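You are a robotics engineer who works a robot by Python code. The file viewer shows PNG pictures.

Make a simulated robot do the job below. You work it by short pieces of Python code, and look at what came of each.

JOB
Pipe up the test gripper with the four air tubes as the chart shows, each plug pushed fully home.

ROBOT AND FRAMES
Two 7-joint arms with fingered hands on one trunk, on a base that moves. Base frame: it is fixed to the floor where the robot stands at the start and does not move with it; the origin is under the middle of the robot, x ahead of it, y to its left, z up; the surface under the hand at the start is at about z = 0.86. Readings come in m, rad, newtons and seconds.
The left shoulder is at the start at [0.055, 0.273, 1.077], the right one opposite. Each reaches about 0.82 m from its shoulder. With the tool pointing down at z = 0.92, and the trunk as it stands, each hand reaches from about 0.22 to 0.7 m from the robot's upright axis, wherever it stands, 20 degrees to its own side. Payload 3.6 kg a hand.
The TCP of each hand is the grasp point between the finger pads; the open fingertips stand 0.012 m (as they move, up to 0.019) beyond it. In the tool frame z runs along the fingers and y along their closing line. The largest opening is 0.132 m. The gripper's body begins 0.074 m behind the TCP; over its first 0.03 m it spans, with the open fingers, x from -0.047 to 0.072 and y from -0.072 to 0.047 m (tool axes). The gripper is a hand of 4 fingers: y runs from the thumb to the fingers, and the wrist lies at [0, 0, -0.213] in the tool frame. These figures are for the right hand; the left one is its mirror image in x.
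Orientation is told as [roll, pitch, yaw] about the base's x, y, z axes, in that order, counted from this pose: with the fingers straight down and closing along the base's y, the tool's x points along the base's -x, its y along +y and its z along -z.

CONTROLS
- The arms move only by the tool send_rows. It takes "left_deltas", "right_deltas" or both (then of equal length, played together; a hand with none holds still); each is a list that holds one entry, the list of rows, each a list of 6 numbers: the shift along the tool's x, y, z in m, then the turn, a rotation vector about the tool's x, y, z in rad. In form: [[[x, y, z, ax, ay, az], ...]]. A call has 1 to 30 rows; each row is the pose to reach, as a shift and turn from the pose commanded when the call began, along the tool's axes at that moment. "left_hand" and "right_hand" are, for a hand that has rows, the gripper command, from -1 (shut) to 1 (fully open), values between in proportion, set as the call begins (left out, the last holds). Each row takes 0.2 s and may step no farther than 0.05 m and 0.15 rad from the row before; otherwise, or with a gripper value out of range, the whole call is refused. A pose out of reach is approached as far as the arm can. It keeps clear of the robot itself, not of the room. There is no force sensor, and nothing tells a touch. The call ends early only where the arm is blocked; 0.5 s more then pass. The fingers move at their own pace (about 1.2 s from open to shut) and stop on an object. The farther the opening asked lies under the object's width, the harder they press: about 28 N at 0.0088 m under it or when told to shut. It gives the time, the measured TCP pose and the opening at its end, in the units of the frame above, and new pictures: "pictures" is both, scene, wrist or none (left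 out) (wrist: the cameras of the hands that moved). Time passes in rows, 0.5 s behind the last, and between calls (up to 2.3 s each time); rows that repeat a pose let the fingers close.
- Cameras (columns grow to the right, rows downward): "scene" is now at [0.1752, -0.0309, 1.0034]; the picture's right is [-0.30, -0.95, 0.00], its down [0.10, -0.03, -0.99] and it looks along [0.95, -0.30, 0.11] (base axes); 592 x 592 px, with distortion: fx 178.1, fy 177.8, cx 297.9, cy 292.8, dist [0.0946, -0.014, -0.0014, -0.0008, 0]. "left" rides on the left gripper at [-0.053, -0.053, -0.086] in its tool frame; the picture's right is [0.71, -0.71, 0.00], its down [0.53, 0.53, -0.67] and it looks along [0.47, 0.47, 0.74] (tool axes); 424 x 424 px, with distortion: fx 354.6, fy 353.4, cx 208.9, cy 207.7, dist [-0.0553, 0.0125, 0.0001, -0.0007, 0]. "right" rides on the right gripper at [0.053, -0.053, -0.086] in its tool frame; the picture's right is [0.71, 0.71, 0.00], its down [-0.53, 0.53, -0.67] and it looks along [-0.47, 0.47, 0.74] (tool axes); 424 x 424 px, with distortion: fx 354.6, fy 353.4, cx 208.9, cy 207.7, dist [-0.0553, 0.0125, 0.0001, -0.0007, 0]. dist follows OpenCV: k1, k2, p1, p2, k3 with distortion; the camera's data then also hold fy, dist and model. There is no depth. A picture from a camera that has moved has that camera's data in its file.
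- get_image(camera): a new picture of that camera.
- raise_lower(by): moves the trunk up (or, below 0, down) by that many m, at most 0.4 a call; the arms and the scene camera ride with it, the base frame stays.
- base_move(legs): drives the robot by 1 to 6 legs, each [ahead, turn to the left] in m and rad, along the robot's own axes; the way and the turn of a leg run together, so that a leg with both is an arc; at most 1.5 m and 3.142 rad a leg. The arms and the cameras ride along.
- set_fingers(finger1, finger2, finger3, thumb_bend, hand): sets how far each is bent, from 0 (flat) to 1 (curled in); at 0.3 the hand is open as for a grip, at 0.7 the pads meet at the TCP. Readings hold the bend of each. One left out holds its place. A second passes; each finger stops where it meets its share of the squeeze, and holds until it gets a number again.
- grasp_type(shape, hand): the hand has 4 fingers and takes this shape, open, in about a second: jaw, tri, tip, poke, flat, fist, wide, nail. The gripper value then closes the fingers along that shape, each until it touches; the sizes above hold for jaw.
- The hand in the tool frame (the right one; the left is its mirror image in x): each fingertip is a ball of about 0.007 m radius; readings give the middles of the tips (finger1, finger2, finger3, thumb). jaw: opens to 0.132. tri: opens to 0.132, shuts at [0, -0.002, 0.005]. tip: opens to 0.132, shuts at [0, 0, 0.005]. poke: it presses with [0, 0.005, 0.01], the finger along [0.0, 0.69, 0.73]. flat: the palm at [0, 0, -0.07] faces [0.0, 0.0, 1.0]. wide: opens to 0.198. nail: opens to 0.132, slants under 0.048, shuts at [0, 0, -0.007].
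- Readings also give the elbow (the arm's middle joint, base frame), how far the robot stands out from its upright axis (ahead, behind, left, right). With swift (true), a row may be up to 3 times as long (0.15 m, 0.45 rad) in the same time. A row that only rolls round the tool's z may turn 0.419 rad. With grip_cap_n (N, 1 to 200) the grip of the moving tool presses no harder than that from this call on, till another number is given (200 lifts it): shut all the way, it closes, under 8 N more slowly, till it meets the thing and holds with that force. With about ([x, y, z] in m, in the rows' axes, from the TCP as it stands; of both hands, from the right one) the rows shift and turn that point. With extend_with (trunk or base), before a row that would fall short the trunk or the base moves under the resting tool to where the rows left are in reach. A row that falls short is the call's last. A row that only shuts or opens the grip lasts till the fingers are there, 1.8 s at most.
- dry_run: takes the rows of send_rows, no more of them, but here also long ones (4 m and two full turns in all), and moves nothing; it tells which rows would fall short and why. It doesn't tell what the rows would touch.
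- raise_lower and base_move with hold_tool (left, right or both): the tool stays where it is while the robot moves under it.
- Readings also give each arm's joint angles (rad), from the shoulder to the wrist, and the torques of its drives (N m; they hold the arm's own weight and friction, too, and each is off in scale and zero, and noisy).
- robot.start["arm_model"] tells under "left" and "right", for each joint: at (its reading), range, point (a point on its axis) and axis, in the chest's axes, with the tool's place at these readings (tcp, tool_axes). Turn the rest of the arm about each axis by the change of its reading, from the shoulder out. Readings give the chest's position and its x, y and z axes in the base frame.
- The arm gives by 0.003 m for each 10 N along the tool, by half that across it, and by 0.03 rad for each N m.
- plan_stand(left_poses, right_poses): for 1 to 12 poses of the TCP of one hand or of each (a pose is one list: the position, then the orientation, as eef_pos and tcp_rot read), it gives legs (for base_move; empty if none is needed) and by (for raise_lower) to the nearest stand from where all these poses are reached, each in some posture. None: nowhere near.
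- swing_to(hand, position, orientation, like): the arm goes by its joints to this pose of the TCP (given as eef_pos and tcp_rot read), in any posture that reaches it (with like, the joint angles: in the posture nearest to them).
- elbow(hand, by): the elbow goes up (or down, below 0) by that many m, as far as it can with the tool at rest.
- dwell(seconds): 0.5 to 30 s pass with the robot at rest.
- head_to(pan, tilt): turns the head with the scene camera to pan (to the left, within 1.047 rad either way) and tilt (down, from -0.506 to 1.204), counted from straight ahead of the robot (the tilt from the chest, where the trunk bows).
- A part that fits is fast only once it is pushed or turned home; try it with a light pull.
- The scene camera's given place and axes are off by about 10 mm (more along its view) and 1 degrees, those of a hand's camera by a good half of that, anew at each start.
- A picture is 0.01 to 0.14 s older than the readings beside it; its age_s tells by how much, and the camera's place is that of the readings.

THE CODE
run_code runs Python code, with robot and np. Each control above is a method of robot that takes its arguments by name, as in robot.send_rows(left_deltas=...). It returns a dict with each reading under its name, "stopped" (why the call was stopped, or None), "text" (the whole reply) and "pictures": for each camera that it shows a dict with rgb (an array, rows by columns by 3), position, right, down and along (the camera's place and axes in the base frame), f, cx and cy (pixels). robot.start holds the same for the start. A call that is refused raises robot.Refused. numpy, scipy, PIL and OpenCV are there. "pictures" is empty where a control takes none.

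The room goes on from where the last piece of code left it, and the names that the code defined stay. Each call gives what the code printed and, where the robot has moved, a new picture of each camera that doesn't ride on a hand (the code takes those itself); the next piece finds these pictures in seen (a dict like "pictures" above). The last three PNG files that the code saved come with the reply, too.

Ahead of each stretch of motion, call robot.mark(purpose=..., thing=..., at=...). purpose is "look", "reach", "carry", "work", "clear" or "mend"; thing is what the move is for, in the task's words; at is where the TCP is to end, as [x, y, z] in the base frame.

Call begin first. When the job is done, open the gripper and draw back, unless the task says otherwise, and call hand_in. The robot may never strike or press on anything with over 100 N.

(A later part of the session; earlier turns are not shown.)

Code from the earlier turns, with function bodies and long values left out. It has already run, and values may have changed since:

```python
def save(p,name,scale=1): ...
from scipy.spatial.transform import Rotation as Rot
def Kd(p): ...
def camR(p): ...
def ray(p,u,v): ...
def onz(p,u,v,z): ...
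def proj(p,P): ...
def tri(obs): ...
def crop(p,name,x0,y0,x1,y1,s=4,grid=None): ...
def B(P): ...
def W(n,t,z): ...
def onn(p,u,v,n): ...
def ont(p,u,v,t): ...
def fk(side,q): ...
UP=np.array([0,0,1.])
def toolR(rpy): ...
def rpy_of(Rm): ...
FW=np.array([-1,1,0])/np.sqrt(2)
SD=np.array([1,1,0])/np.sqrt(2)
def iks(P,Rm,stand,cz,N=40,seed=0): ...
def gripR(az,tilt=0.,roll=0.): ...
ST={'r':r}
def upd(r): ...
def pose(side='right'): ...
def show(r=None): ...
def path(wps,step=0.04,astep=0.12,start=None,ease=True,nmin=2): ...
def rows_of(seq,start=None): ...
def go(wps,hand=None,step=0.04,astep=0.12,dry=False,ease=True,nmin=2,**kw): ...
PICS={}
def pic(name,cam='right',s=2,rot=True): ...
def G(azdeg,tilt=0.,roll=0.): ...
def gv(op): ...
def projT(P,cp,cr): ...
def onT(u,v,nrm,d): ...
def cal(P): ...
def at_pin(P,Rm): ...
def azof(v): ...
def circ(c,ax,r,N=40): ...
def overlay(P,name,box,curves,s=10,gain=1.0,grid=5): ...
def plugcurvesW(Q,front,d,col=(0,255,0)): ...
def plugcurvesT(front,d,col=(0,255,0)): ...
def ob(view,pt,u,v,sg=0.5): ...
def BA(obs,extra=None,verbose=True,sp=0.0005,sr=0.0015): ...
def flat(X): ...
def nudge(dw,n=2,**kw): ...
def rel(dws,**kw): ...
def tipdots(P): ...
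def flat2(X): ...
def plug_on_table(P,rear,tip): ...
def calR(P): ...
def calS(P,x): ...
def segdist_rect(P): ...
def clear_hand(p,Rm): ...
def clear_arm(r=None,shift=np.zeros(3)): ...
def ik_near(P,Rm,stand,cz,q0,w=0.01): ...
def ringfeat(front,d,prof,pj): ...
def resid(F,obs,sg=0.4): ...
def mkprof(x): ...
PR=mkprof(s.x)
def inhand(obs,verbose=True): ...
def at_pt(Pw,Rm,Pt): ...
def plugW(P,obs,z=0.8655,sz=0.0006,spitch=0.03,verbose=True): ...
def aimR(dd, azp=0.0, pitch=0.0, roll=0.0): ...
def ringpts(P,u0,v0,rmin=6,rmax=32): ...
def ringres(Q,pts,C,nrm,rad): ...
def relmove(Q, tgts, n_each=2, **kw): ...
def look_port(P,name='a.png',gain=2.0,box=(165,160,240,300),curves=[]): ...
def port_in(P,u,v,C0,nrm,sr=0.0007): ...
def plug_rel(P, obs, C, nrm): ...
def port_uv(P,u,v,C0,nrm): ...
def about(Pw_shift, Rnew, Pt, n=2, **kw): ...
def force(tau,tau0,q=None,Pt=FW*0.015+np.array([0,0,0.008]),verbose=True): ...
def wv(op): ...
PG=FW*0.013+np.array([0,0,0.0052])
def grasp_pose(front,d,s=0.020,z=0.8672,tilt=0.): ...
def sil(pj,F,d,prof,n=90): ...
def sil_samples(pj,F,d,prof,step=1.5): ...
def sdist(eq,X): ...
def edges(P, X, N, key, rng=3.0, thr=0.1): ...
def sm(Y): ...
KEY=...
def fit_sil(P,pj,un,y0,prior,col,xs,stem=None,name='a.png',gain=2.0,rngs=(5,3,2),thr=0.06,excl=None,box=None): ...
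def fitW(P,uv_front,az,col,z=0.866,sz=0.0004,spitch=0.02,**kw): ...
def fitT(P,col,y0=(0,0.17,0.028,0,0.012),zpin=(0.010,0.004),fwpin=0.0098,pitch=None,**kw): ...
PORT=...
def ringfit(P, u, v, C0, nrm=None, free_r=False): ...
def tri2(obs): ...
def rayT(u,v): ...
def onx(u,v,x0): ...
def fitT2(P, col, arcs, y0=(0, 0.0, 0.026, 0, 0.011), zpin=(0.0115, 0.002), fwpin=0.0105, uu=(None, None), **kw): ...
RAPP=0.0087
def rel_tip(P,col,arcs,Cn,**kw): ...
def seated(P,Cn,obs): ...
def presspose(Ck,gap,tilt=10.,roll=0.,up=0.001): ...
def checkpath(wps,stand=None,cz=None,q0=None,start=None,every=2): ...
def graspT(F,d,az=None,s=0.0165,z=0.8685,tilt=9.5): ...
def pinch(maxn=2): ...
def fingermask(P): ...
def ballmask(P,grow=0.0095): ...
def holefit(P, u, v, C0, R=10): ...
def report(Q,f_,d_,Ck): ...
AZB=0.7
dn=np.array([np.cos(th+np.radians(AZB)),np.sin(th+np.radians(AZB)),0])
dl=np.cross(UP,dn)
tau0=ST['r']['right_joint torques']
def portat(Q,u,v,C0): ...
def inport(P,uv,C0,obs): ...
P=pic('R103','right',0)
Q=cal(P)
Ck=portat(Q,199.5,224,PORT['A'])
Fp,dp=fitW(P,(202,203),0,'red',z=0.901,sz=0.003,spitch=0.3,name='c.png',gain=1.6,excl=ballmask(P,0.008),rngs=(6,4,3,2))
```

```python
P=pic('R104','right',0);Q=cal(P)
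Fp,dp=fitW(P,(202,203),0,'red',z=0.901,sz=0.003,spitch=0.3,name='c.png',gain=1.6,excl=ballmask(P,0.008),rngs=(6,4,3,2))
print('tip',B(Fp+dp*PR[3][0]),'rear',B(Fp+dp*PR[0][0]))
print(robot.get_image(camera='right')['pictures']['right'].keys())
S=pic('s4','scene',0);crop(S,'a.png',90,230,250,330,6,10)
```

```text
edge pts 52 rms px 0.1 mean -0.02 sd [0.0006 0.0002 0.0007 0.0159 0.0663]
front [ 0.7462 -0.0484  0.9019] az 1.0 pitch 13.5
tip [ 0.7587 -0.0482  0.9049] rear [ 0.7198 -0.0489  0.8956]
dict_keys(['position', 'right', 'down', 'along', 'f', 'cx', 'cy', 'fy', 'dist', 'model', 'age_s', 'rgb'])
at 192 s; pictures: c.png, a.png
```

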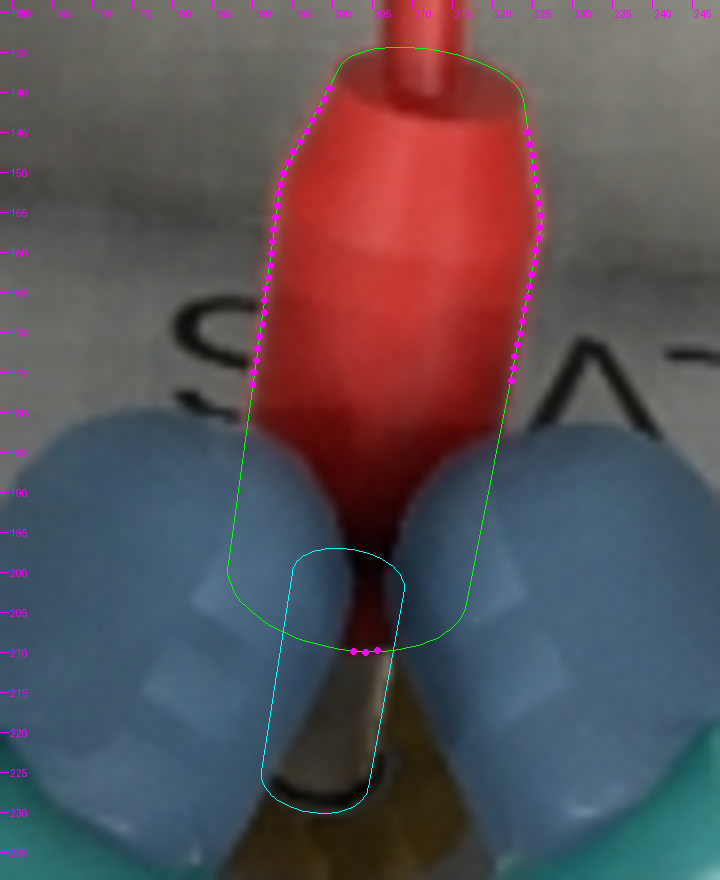

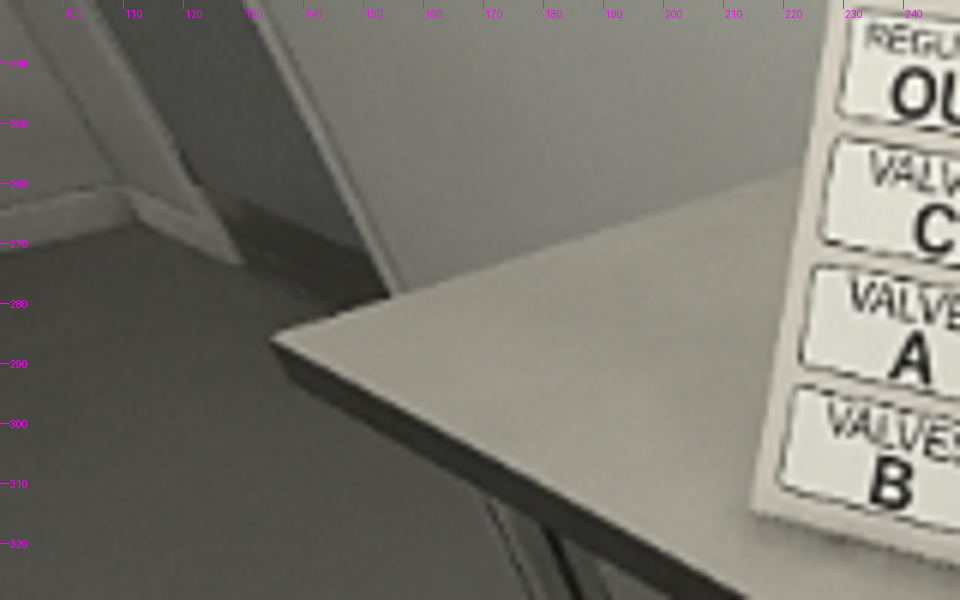

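```python
cmd=(Q['pa']+dn*0.0015,Q['Ra'])
robot.mark(purpose='mend',thing='first plug of the red tube, slipped at valves A',at=[float(x) for x in W(0.716,-0.0487,0.901)])
r=upd(robot.set_fingers(finger2=0.605,finger3=0.605,hand='right'));show();print(r['right_fingertips'])
P=pic('R105','right',2);Q=cal(P)
def redblob(P,col='red',thr=0.6):
    from scipy.ndimage import binary_erosion,label
    M=binary_erosion(KEY[col](np.asarray(P['rgb']).astype(float))>thr,iterations=7);L,n_=label(M)
    return [(np.argwhere(L==i)[:,::-1].mean(0).round(1),int((L==i).sum())) for i in range(1,n_+1)]
print(redblob(P),proj(Q,(Fp-dp*0.012)[None]))
ok=False
try:
    F3,d3=fitW(P,proj(Q,Fp[None])[0],0,'red',z=0.899,sz=0.004,spitch=0.4,name='c.png',gain=1.6,excl=ballmask(P,0.008),rngs=(8,5,3,2))
    b=[x for x in redblob(P) if x[1]>100]
    ok=len(b)>0 and np.linalg.norm(b[0][0]-proj(Q,(Fp-dp*0.012)[None])[0])<14 and np.linalg.norm(F3-Fp)<0.005
except Exception as e: print(e)
print('still hanging',ok)
if ok:
    tg=at_pt(F3-d3*0.017-UP*0.001,G(1.0,8.0),PG)
    seq=[(cmd[0]-dn*0.009-UP*0.004,G(5.5,7.3)),(tg[0]+UP*0.004,tg[1]),tg]
    upd(robot.send_rows(right_deltas=[rows_of(seq,cmd)]));show();print(B(tg[0]))
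    P=pic('R106','right',2);Q=cal(P)
    F4,d4=fitW(P,proj(Q,F3[None])[0],0,'red',z=0.899,sz=0.004,spitch=0.4,name='c.png',gain=1.6,excl=ballmask(P,0.008),rngs=(8,5,3,2))
    e=Q['pa']+Q['Ra']@PG-(F4-d4*0.017);print('pinch error fwd/left/up',np.round([e@dn,e@dl,e[2]],4))
    if np.linalg.norm(e)<0.0045 and abs(e@dl)<0.0025 and e[2]<0.002:
        pinch(1);P=pic('R107','right',2)
```

```text
t 193.3 stopped None | tcp B [ 0.7244 -0.0513  0.9174] az 9.7 tilt 7.0 roll 0.1 gap 0.1235
  q [0.524, 1.861, -1.513, 1.751, -1.536, 0.545, -2.447] elbow [ 0.6525 -0.2173  1.3677] base [ 0.0656 -0.2646] 0.24 chest z 1.299
[[0.0983, 0.0, -0.0109], [-0.0001, 0.0191, 0.009], [-0.0121, 0.0002, 0.0036], [-0.0001, -0.0978, -0.0115]]
[(array([351.,   7.]), 1), (array([346.,   9.]), 1), (array([341.,  11.]), 1), (array([327.,  17.]), 1), (array([314.,  23.]), 1), (array([312.,  24.]), 1), (array([293.,  34.]), 1), (array([291.,  35.]), 1), (array([289.,  36.]), 1), (array([286.,  38.]), 1), (array([284.,  39.]), 1), (array([281.,  41.]), 1), (array([279.,  42.]), 1), (array([276.,  44.]), 1), (array([274.,  45.]), 1), (array([273.,  46.]), 1), (array([271.,  47.]), 1), (array([268.,  49.]), 1), (array([266.,  50.]), 1), (array([265.,  51.]), 1), (array([263.,  52.]), 1), (array([262.,  53.]), 1), (array([260.5,  54. ]), 2), (array([259.,  55.]), 1), (array([258.,  56.]), 1), (array([256.,  57.]), 1), (array([255.,  58.]), 1), (array([253.5,  59. ]), 2), (array([252.,  60.]), 1), (array([250. ,  61.5]), 4), (array([248.,  63.]), 1), (array([245.5,  65. ]), 6), (array([243.,  67.]), 1), (array([240. ,  69.5]), 8), (array([237.,  72.]), 1), (array([229.8,  78.8]), 25), (array([223.,  86.]), 1), (array([222.,  87.]), 1), (array([220.,  90.]), 1), (array([204.9, 170.1]), 828)] [[204.7633 179.7317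]]
edge pts 77 rms px 0.08 mean 0.0 sd [0.0007 0.0002 0.0006 0.0111 0.0543]
front [ 0.7458 -0.0496  0.9028] az -0.2 pitch 11.2
still hanging True
t 194.4 stopped None | tcp B [ 0.7156 -0.0515  0.9011] az 1.1 tilt 8.2 roll -0.4 gap 0.1235
  q [0.518, 1.812, -1.51, 1.759, -1.67, 0.572, -2.157] elbow [ 0.6552 -0.2067  1.3526] base [ 0.0656 -0.2647] 0.24 chest z 1.2976
[ 0.7155 -0.0498  0.9019]
edge pts 6 rms px 0.22 mean 0.02 sd [0.0086 0.0102 0.0064 2.3929 0.4195]
front [ 0.7482 -0.0505  0.9001] az 1.7 pitch 4.8
pinch error fwd/left/up [-0.0018  0.0001 -0.001 ]
rho [0.0085 0.0077] z [0.0048 0.0072] tcp z 0.9014
at 195 s; pictures: scene, R106.png, c.png, R107.png
```

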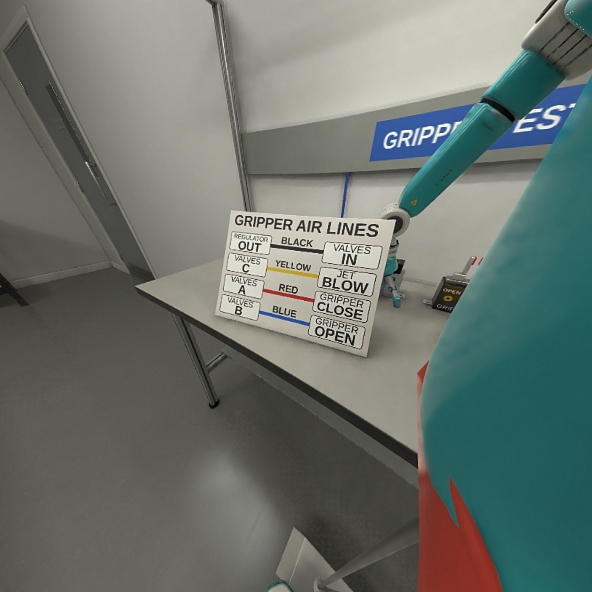

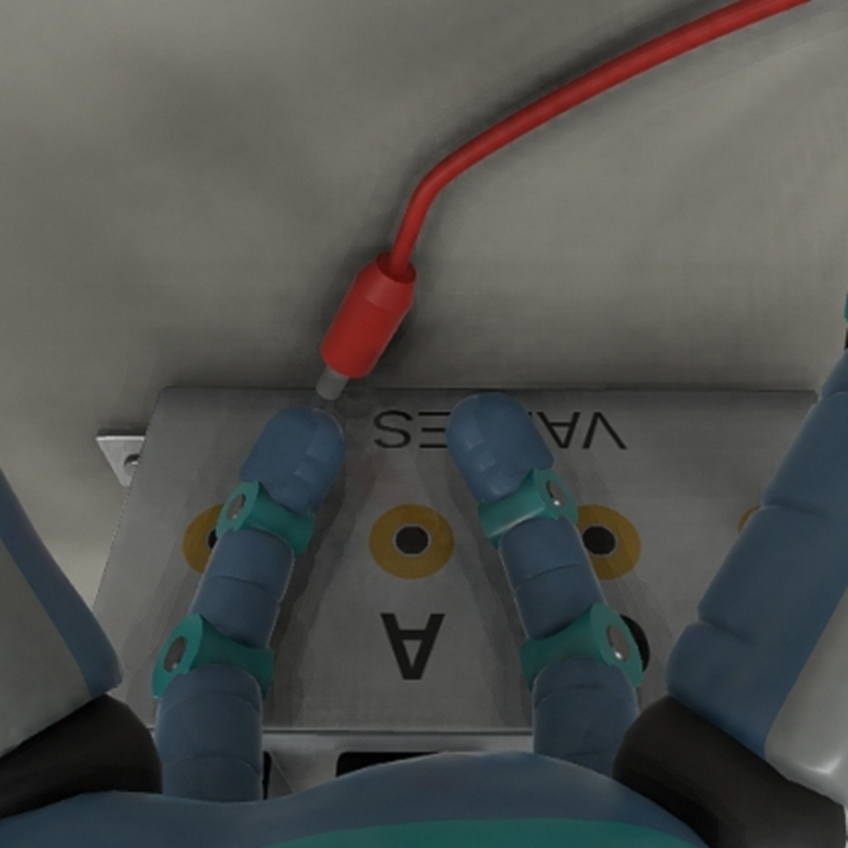

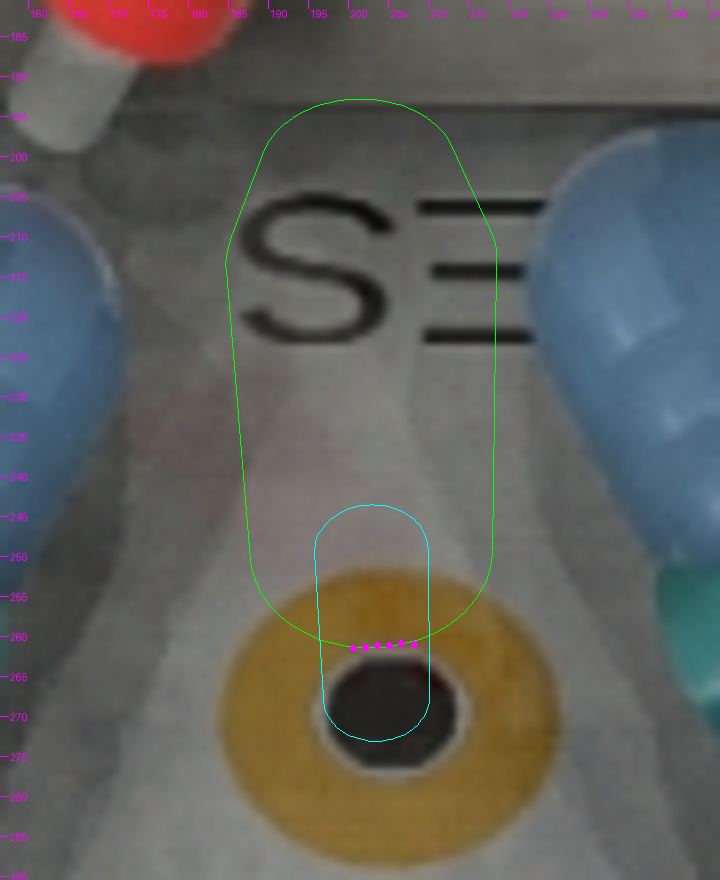

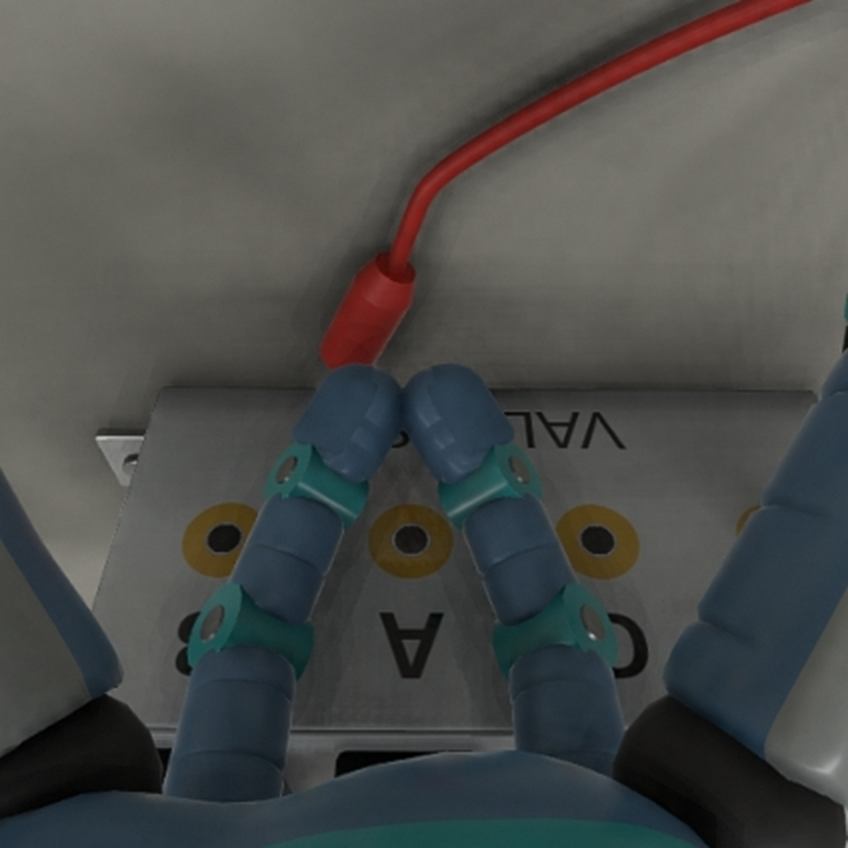

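```python
P=PICS['R106'];Q=cal(P)
F,d=fitW(P,(174,179),-22,'red',z=0.866,sz=0.001,spitch=0.1,gain=1.3,rngs=(6,4,2),stem=(199.5,157.5,None))
print('stem tip',B(F+d*PR[3][0]))
for az in (-22,-15,-10):
    tg=graspT(F,d,az=az,z=0.8665,s=0.017,tilt=9);print(az,B(tg[0]),clear_hand(*tg))
    for nm,pt in [('knuckle2',(0,0.040,-0.036)),('knuckle3',(-0.040,0,-0.036)),('base2',(0,0.036,-0.085)),('base3',(-0.036,0,-0.085))]: print('  ',nm,B(tg[0]+tg[1]@np.array(pt)))
Ck,hr=holefit(P,205.5,269.5,PORT['A']);print(B(Ck),hr,ringfit(P,205.5,269.5,PORT['A'])[1:3])
print(B(onz(Q,90,194,0.8603)),B(onz(Q,380,196,0.8603)))
checkpath([graspT(F,d,az=-15,z=0.8665,s=0.017,tilt=9)])
```

```text
edge pts 90 rms px 0.11 mean 0.06 sd [0.0008 0.0001 0.0007 0.0073 0.0172]
front [ 0.7406 -0.0642  0.8673] az -24.0 pitch -0.3
stem tip [ 0.7523 -0.0695  0.8672]
-22 [ 0.7124 -0.0522  0.8696] {'wrist': 0.031, 'neck': 0.078, 'palm': 0.104, 'cam': 0.08, 'f1': 0.189, 'th': 0.123}
   knuckle2 [ 0.7437 -0.0343  0.9096]
   knuckle3 [ 0.7225 -0.0867  0.9096]
   base2 [ 0.7329 -0.033   0.9575]
   base3 [ 0.7138 -0.0802  0.9575]
-15 [ 0.7119 -0.0537  0.8696] {'wrist': 0.028, 'neck': 0.076, 'palm': 0.102, 'cam': 0.073, 'f1': 0.178, 'th': 0.129}
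   knuckle2 [ 0.7407 -0.0322  0.9096]
   knuckle3 [ 0.7261 -0.0868  0.9096]
   base2 [ 0.7299 -0.0322  0.9575]
   base3 [ 0.7167 -0.0814  0.9575]
-10 [ 0.7116 -0.0549  0.8696] {'wrist': 0.027, 'neck': 0.074, 'palm': 0.102, 'cam': 0.07, 'f1': 0.17, 'th': 0.134}
   knuckle2 [ 0.7385 -0.0309  0.9096]
   knuckle3 [ 0.7287 -0.0866  0.9096]
   base2 [ 0.7277 -0.0319  0.9575]
   base3 [ 0.7189 -0.082   0.9575]
[ 0.7574 -0.0494  0.9042] 0.003321574293046703 (np.float64(0.00872911785966368), 72)
[ 0.7602 -0.1074  0.8603] [0.7589 0.0392 0.8603]
[ 0.715 -0.052  0.897] az -1 wrist 0.022 forearm 0.031 err 0.0001 q [ 0.51  1.8  -1.52  1.75 -1.68  0.57 -2.11] elbow [ 0.66 -0.2   1.35]
[ 0.713 -0.053  0.879] az -10 wrist 0.025 forearm 0.027 err 0.0001 q [ 0.5   1.75 -1.52  1.72 -1.72  0.58 -1.92] elbow [ 0.66 -0.2   1.34]
[ 0.712 -0.054  0.87 ] az -15 wrist 0.028 forearm 0.025 err 0.0 q [ 0.5   1.72 -1.52  1.7  -1.73  0.59 -1.82] elbow [ 0.66 -0.19  1.33]
at 195 s; pictures: a.png
```

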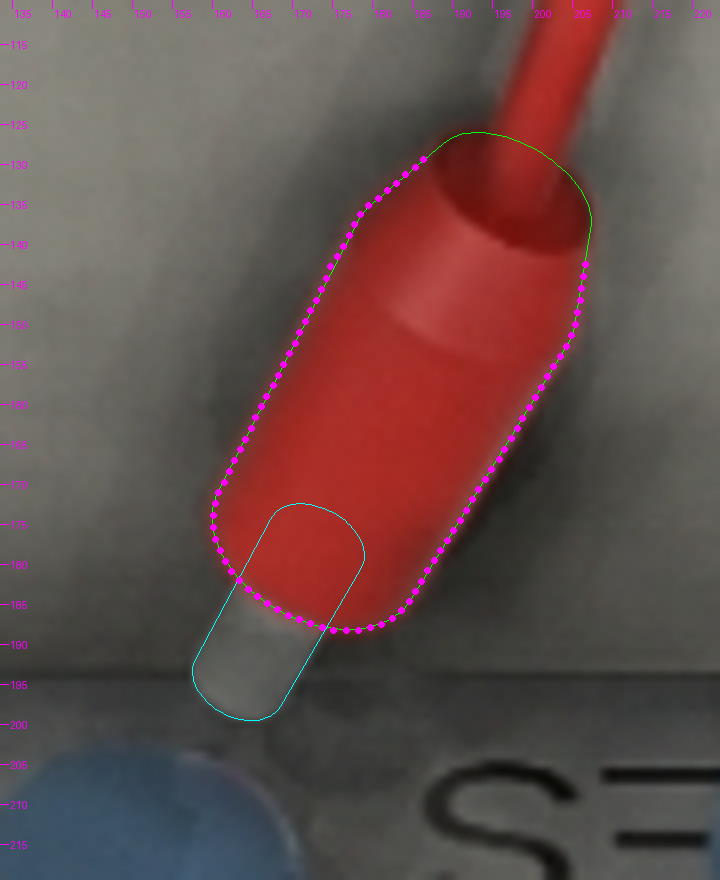

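```python
Q=cal(PICS['R106'])
print('red',[B(onz(Q,u/2,v/2,0.8625))[:2].round(3).tolist() for u,v in [(425,190),(500,135),(600,85),(700,40),(800,2)]])
for k,pts in [('R99',[(285,395),(255,290),(265,200),(300,100),(338,2)]),('R100',[(770,440),(768,360),(800,275),(846,210)]),('R91',[(385,130),(330,85),(290,5)])]:
    Qk=cal(PICS[k])
    for z in (0.8625,0.88): print(k,z,[B(onz(Qk,u/2,v/2,z))[:2].round(3).tolist() for u,v in pts])
for az,tl in [(-24,9),(-24,7),(-15,7)]:
    tg=graspT(F,d,az=az,z=0.8665,s=0.017,tilt=tl);print(az,tl,[B(tg[0]+tg[1]@np.array(t)) for t in P['tips'][[0,3]]],B(tg[0]+tg[1]@np.array((0,0.040,-0.036))))
```

```text
red [[0.701, -0.048], [0.69, -0.035], [0.681, -0.019], [0.673, -0.005], [0.667, 0.009]]
R99 0.8625 [[0.763, 0.025], [0.725, 0.018], [0.698, 0.022], [0.673, 0.031], [0.652, 0.038]]
R99 0.88 [[0.747, 0.028], [0.713, 0.021], [0.689, 0.025], [0.667, 0.033], [0.648, 0.04]]
R100 0.8625 [[0.765, 0.068], [0.734, 0.05], [0.707, 0.043], [0.689, 0.044]]
R100 0.88 [[0.746, 0.051], [0.719, 0.035], [0.696, 0.029], [0.68, 0.03]]
R91 0.8625 [[0.736, 0.022], [0.712, 0.015], [0.684, 0.021]]
R91 0.88 [[0.732, 0.026], [0.709, 0.02], [0.683, 0.025]]
-24 9 [array([0.6766, 0.0404, 0.8695]), array([ 0.6204, -0.0865,  0.8702])] [ 0.7445 -0.035   0.9096]
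-24 7 [array([0.6767, 0.0403, 0.8724]), array([ 0.6206, -0.0866,  0.8731])] [ 0.7458 -0.0356  0.9093]
-15 7 [array([0.662 , 0.0316, 0.8724]), array([ 0.6265, -0.1025,  0.8731])] [ 0.7422 -0.0326  0.9093]
at 195 s; pictures: none, as the robot has not moved
```

```python
tg=graspT(F,d,az=-24,z=0.8665,s=0.017,tilt=8)
robot.mark(purpose='mend',thing='first plug of the red tube, fallen on the bench',at=[float(x) for x in tg[0]])
r=upd(robot.set_fingers(finger2=0.6,finger3=0.6,hand='right'));print(r['right_fingertips'])
Q=cal(pic('R108','right',0))
relmove(Q,[(tg[0]+UP*0.018,G(-15,8)),(tg[0]+UP*0.008,tg[1])],4,step=0.012)
P=pic('R109','right',2);Q=cal(P);print(P['tips'])
F,d=fitW(P,proj(Q,F[None])[0],-24,'red',z=0.866,sz=0.0006,gain=1.3)
```

```text
[[0.0983, 0.0, -0.0109], [0.0002, 0.0224, 0.0051], [-0.0216, 0.0001, 0.0055], [-0.0001, -0.0978, -0.0115]]
t 197.5 stopped None | tcp B [ 0.7107 -0.0516  0.8772] az -23.9 tilt 7.9 roll 0.2 gap 0.1235
  q [0.503, 1.731, -1.496, 1.693, -1.649, 0.623, -1.738] elbow [ 0.6569 -0.1997  1.3287] base [ 0.0656 -0.2647] 0.24 chest z 1.2982
[[ 0.0983  0.     -0.0109]
 [ 0.0002  0.0224  0.0051]
 [-0.0235 -0.0003  0.0049]
 [-0.0001 -0.0978 -0.0115]]
edge pts 86 rms px 0.12 mean 0.03 sd [0.0006 0.0003 0.0004 0.0068 0.0163]
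front [ 0.7405 -0.0643  0.8662] az -23.9 pitch 0.2
at 197 s; pictures: scene, R109.png, a.png
```

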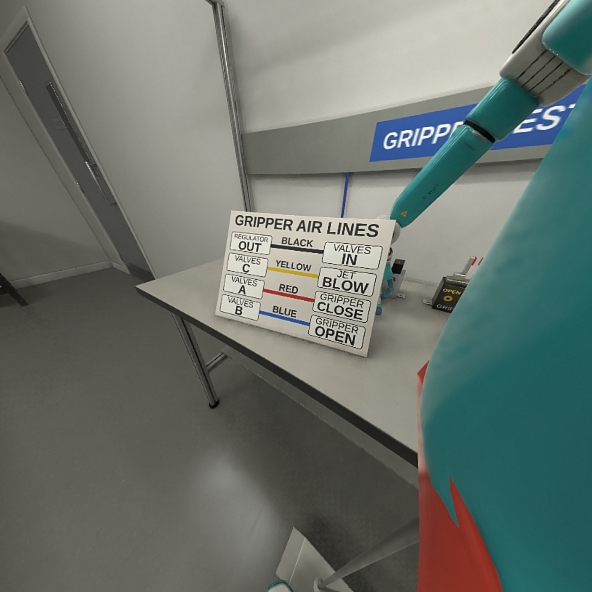

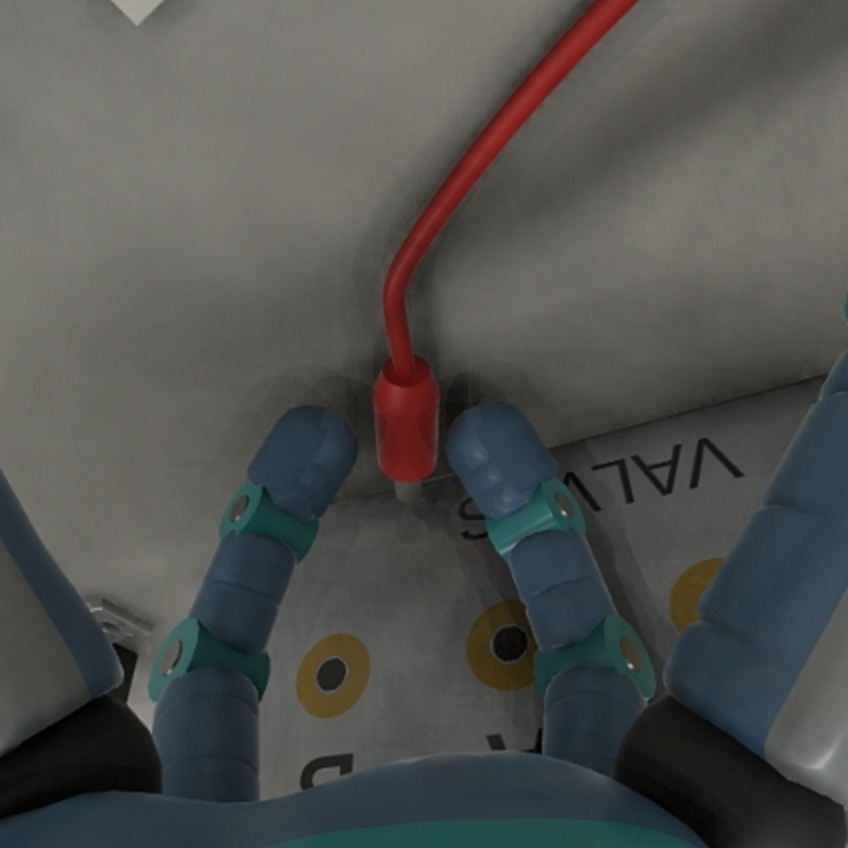

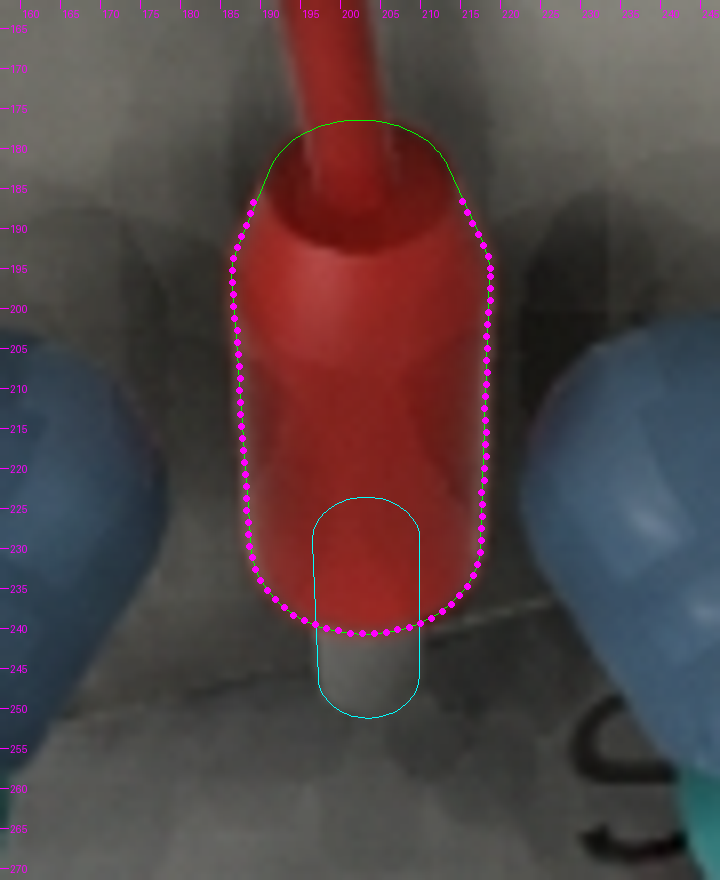

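```python
tg=at_pt(np.r_[(F-0.0175*d)[:2],0.8662],G(azof(d),8),PG+SD*(-0.0002))
relmove(Q,[(tg[0]+UP*0.005,tg[1]),tg],3,step=0.005);print(B(tg[0]))
P=pic('R110','right',0);Q=cal(P);print(B(Q['pa']),P['tips'][1:3])
fr,dd=fitT(P,'red',y0=(0,0.14,0.03,0,0.010),zpin=(0.007,0.01),pitch=(8,1.0),fwpin=0.013,gain=1.3)
```

```text
t 198.8 stopped None | tcp B [ 0.7126 -0.0505  0.8725] az -24.0 tilt 8.5 roll 0.5 gap 0.1235
  q [0.499, 1.712, -1.497, 1.677, -1.677, 0.618, -1.714] elbow [ 0.6577 -0.1938  1.3264] base [ 0.0656 -0.2646] 0.24 chest z 1.2975
[ 0.7122 -0.0516  0.8695]
[ 0.7121 -0.0501  0.8724] [[-0.0004  0.0224  0.0049]
 [-0.0232 -0.0003  0.0059]]
edge pts 87 rms px 0.12 mean 0.0 sd [0.0067 0.0153 0.0008 0.0001 0.0006]
yaw -0.2 level at tilt 8.1 front fw/side/z [ 0.0315 -0.0012  0.0107] axis at pinch side/z -0.0011 0.008
at 199 s; pictures: scene, a.png
```

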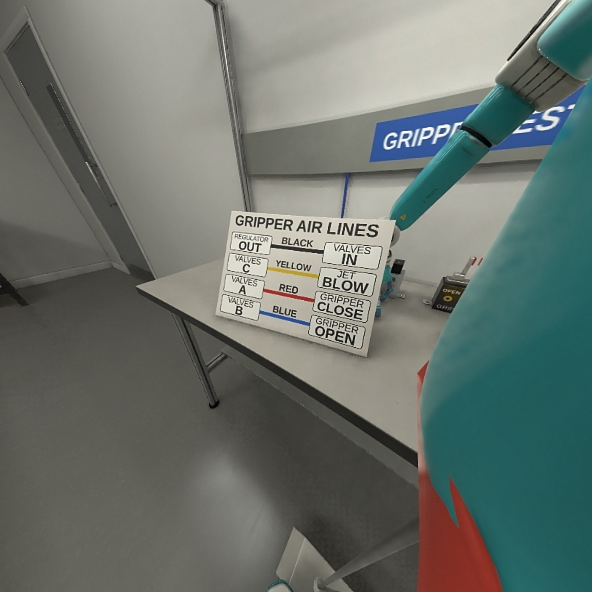

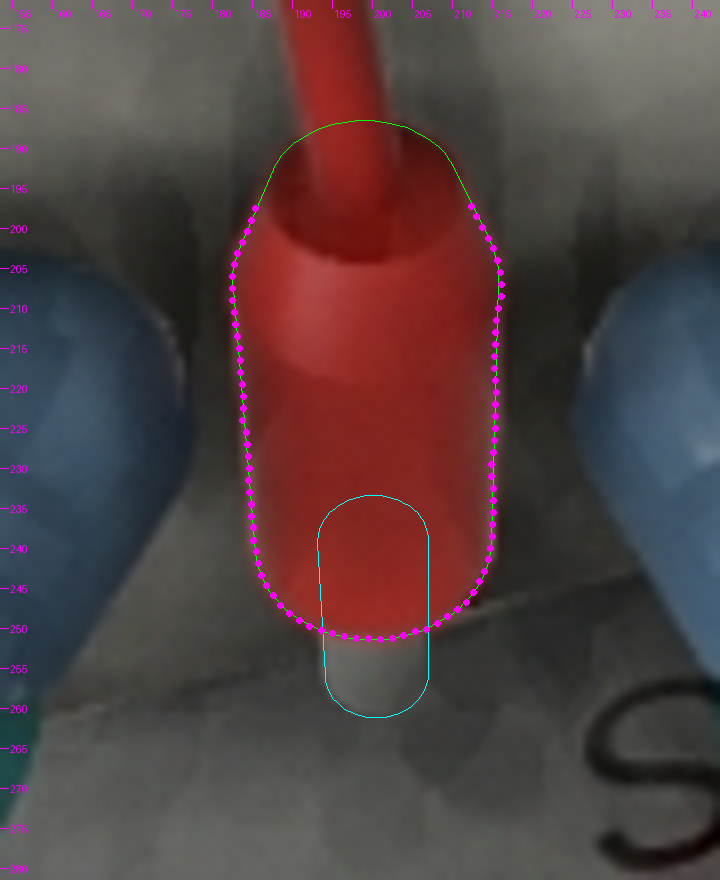

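```python
Rm=pose()[1];f=Rm@FW;f[2]=0
rel([Rm@SD*(-0.0013)+f*0.0012]);print(ST['r']['right_fingertips'][1:3])
P=pic('R111','right',0)
fr,dd=fitT(P,'red',y0=(0,0.14,0.03,0,0.010),zpin=(0.007,0.01),pitch=(8,1.0),fwpin=0.013,gain=1.3,name='b.png')
pinch()
P=pic('R112','right',0);Q=cal(P);print(B(Q['pa']))
fr,dd=fitT(P,'red',y0=(0.0,0.1,0.028,0,0.012),zpin=(0.011,0.003),fwpin=0.011,gain=1.6,excl=ballmask(P,0.0075))
```

```text
t 199.5 stopped None | tcp B [ 0.7105 -0.0513  0.8692] az -23.5 tilt 8.3 roll -0.2 gap 0.1235
  q [0.497, 1.71, -1.499, 1.677, -1.665, 0.623, -1.731] elbow [ 0.6576 -0.1934  1.3237] base [ 0.0656 -0.2646] 0.24 chest z 1.2975
[[0.0005, 0.0231, 0.0053], [-0.0219, -0.0002, 0.0047]]
edge pts 83 rms px 0.14 mean 0.02 sd [0.0065 0.0174 0.0008 0.0001 0.0006]
yaw -0.4 level at tilt 8.4 front fw/side/z [0.032  0.0007 0.0091] axis at pinch side/z 0.0009 0.0063
rho [0.0161 0.0137] z [0.0093 0.0087] tcp z 0.8751
[ 0.715  -0.0523  0.8753]
edge pts 41 rms px 0.21 mean -0.01 sd [0.0064 0.0668 0.0022 0.0001 0.0018]
yaw -0.9 level at tilt 7.9 front fw/side/z [0.0267 0.0001 0.0137] axis at pinch side/z 0.0004 0.0115
at 201 s; pictures: scene, b.png, a.png
```

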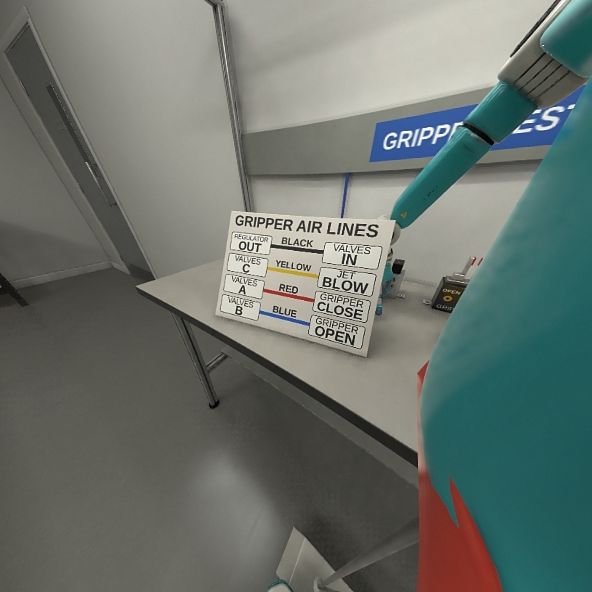

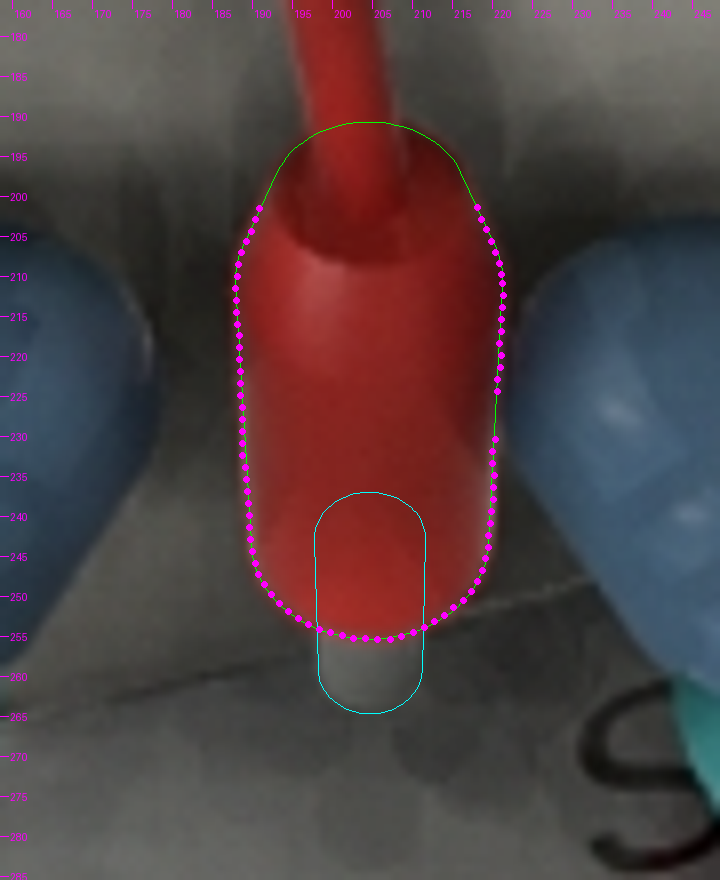

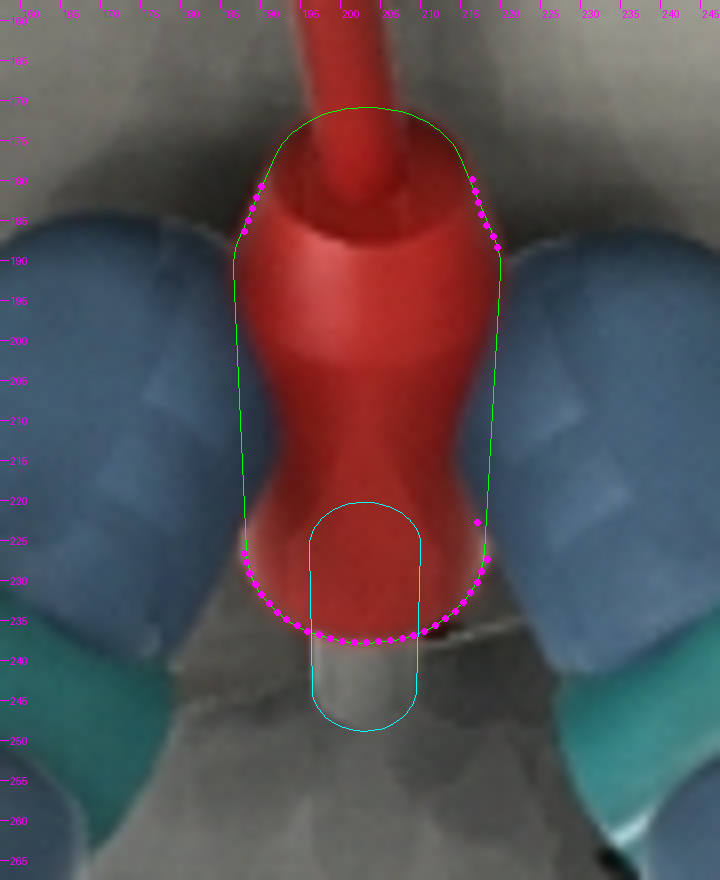

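```python
fr,dd=fitT2(P,'red',(188,203,237.8,249),y0=(0,0.12,0.027,0,0.0137),zpin=(0.0115,0.002),gain=1.6,excl=ballmask(P,0.0075),name='x.png')
PORT['A']=W(0.7578,-0.0494,0.9038)
TIP=fr+dd*PR[3][0];Rt=aimR(dd,AZB,-1.0)
tg=at_pt(PORT['A']-dn*0.0045,Rt,TIP);print(B(tg[0]),clear_hand(*tg))
cmd=(W(0.7128,-0.0528,0.8697),Q['Ra'])
seq=path([(cmd[0]+UP*0.016-dn*0.002,G(-21,7.5)),(tg[0]-dn*0.002-UP*0.005,G(-3,6.5)),tg],start=cmd,step=0.015,astep=0.12,ease=False,nmin=5)
robot.mark(purpose='carry',thing='first plug of the red tube into valves A',at=[float(x) for x in tg[0]+dn*0.012])
upd(robot.send_rows(right_deltas=[rows_of(seq,cmd)]));show();print(len(seq),ST['r']['right_fingertips'][1:3])
tau0=ST['r']['right_joint torques']
P=pic('R113','right',0);look_port(P,'a.png',1.6,(160,155,245,285))
```

```text
edge pts 41 rms px 0.24 mean 0.0 sd [0.0065 0.0107 0.0008 0.0001 0.0007]
yaw -0.9 level at tilt 7.7 front fw/side/z [0.0269 0.0001 0.0138] axis at pinch side/z 0.0004 0.0116 arc res [-0.3  0.3  0.1 -0. ]
hand az 1.6 tilt 6.7
[ 0.7121 -0.0505  0.9146] {'wrist': 0.024, 'neck': 0.057, 'palm': 0.083, 'cam': 0.045, 'f1': 0.132, 'th': 0.127}
t 202.1 stopped None | tcp B [ 0.7152 -0.0509  0.9136] az 2.1 tilt 6.4 roll -0.2 gap 0.1235
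  q [0.492, 1.848, -1.466, 1.768, -1.559, 0.583, -2.279] elbow [ 0.6557 -0.2122  1.3633] base [ 0.0656 -0.2646] 0.24 chest z 1.2973
5 [[-0.0003, 0.0156, 0.011], [-0.0126, -0.0004, 0.011]]
at 202 s; pictures: scene, x.png, a.png
```

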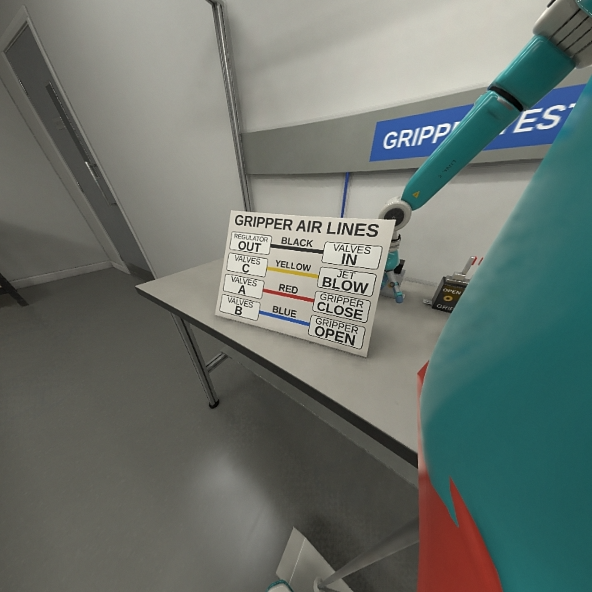

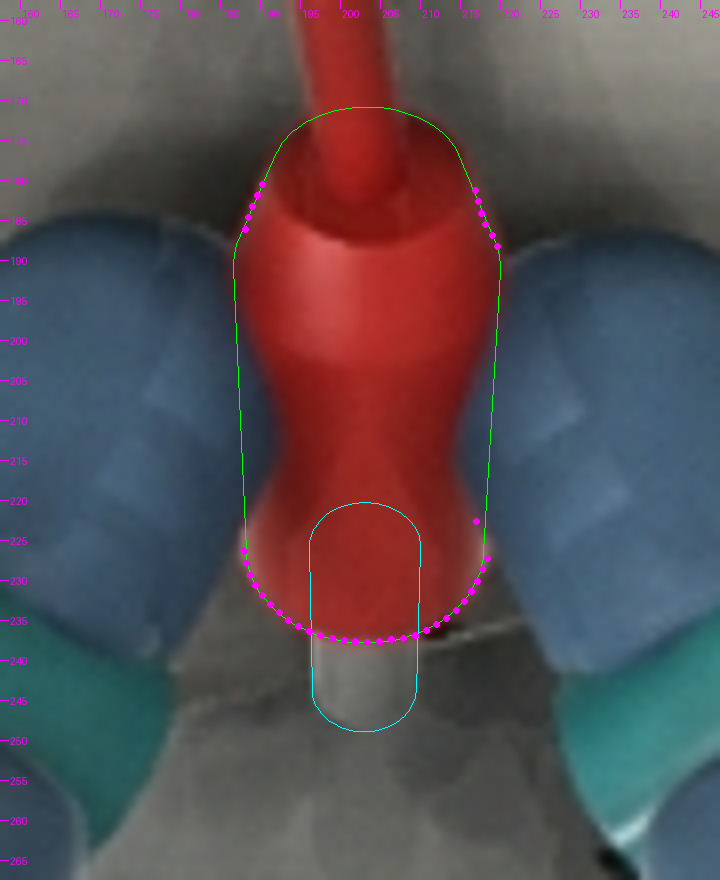

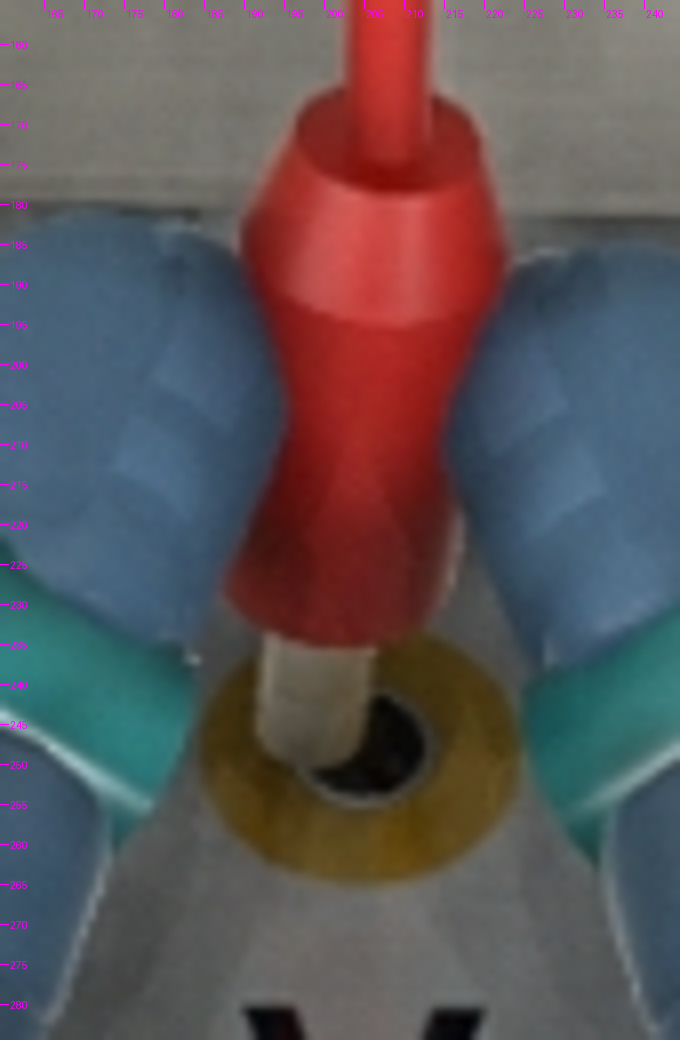

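```python
Q=cal(P)
fr,dd=fitT2(P,'red',(178.7,195.2,235.5,250.5),uu=(191.3,205.5),y0=(-0.1,0.02,0.027,0,0.0137),zpin=(0.013,0.002),gain=1.6,excl=ballmask(P,0.0075),name='x.png')
Ck=portat(Q,204.9,247.8,PORT['A'])
look_port(P,'a.png',1.6,(160,215,245,285),[(proj(Q,circ(Ck,dn,RAPP)),(0,255,0)),(proj(Q,circ(Ck,dn,0.0033)),(0,255,0))])
TIP=report(Q,fr,dd,Ck)
Cb,rk,k,_=ringfit(P,*proj(Q,PORT['B'][None])[0],PORT['B']);print('B',B(Cb),rk,k)
print(B(onz(Q,160,180.0,0.8603)),B(onz(Q,240,181.7,0.8603)))
```

```text
edge pts 38 rms px 0.14 mean -0.01 sd [0.0061 0.0125 0.0007 0.0001 0.0007]
yaw -6.2 level at tilt 0.0 front fw/side/z [ 0.0266 -0.0007  0.0141] axis at pinch side/z 0.001 0.0141 arc res [ 0.4 -0.1  0.2  0.1  1.  -1.3]
tcp [ 0.7149 -0.0509  0.9139] port [ 0.7578 -0.0486  0.9038] | tip-port fwd/left/up mm [-2.2 -2.9  0.4] plug yaw -4.1 pitch 6.2
B [ 0.758  -0.0875  0.904 ] 0.008717386022115902 57
[ 0.759  -0.0723  0.8603] [ 0.7587 -0.0304  0.8603]
at 202 s; pictures: x.png, a.png
```

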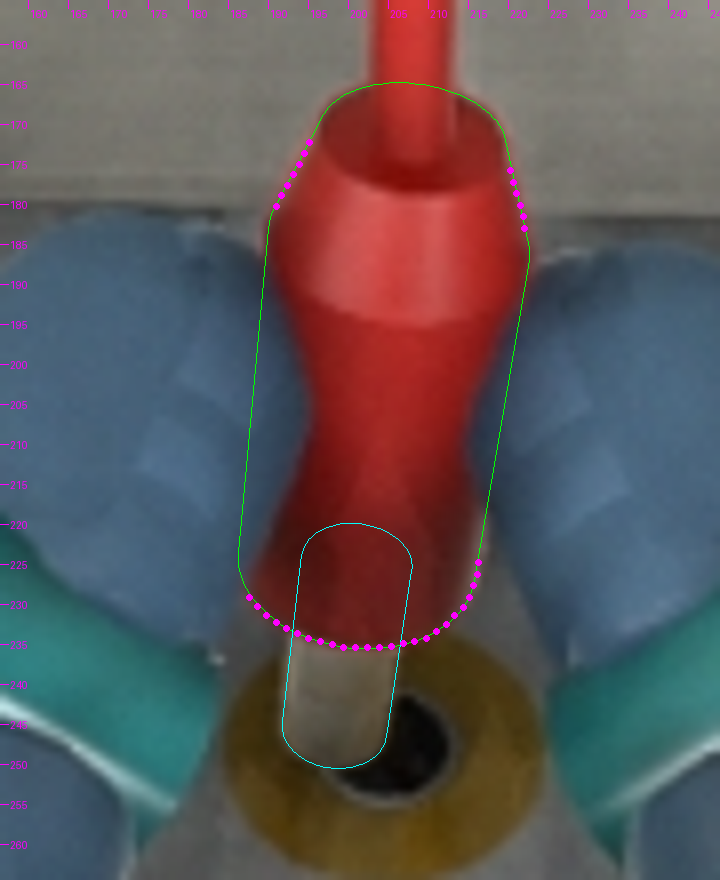

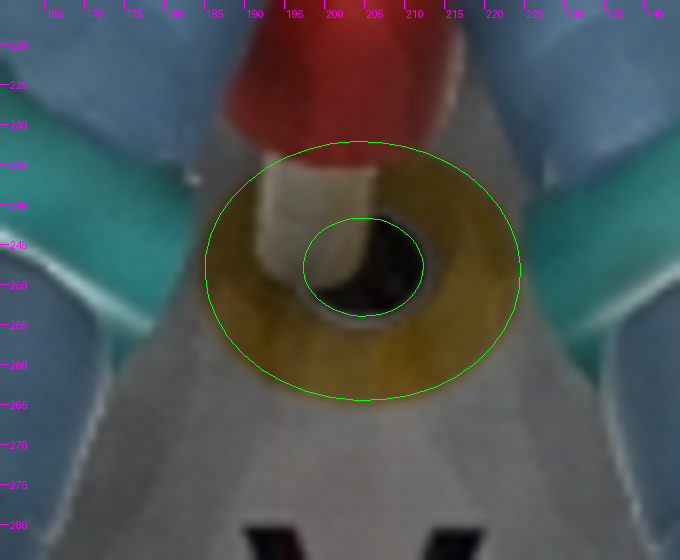

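```python
def align(Q,TIP,d_,Ck,gap=0.0017,pitch=1.5,n=2,dz=0.0):
    dw=Q['Ra']@d_;tgt=dn*np.cos(np.radians(pitch))+UP*np.sin(np.radians(pitch))
    Rt=Rot.from_rotvec(np.cross(dw,tgt)).as_matrix()@Q['Ra'];tg=at_pt(Ck-dn*gap+UP*dz,Rt,TIP);relmove(Q,[tg],n);return tg
align(Q,TIP,dd,Ck,dz=0.0002)
P=pic('R114','right',0);look_port(P,'a.png',1.6,(160,155,245,285));force(ST['r']['right_joint torques'],tau0)
```

```text
t 203.0 stopped None | tcp B [ 0.7162 -0.0501  0.9168] az 6.4 tilt 1.5 roll 0.1 gap 0.1235
  q [0.482, 1.85, -1.461, 1.703, -1.307, 0.585, -2.604] elbow [ 0.653  -0.2145  1.3671] base [ 0.0656 -0.2646] 0.24 chest z 1.2973
force on plug fwd/left/up [ 0.5 -0.4  1.5] resid [ 1.  -1.4  0.3 -0.4 -0.   0.2  0. ]
at 203 s; pictures: scene, a.png
```

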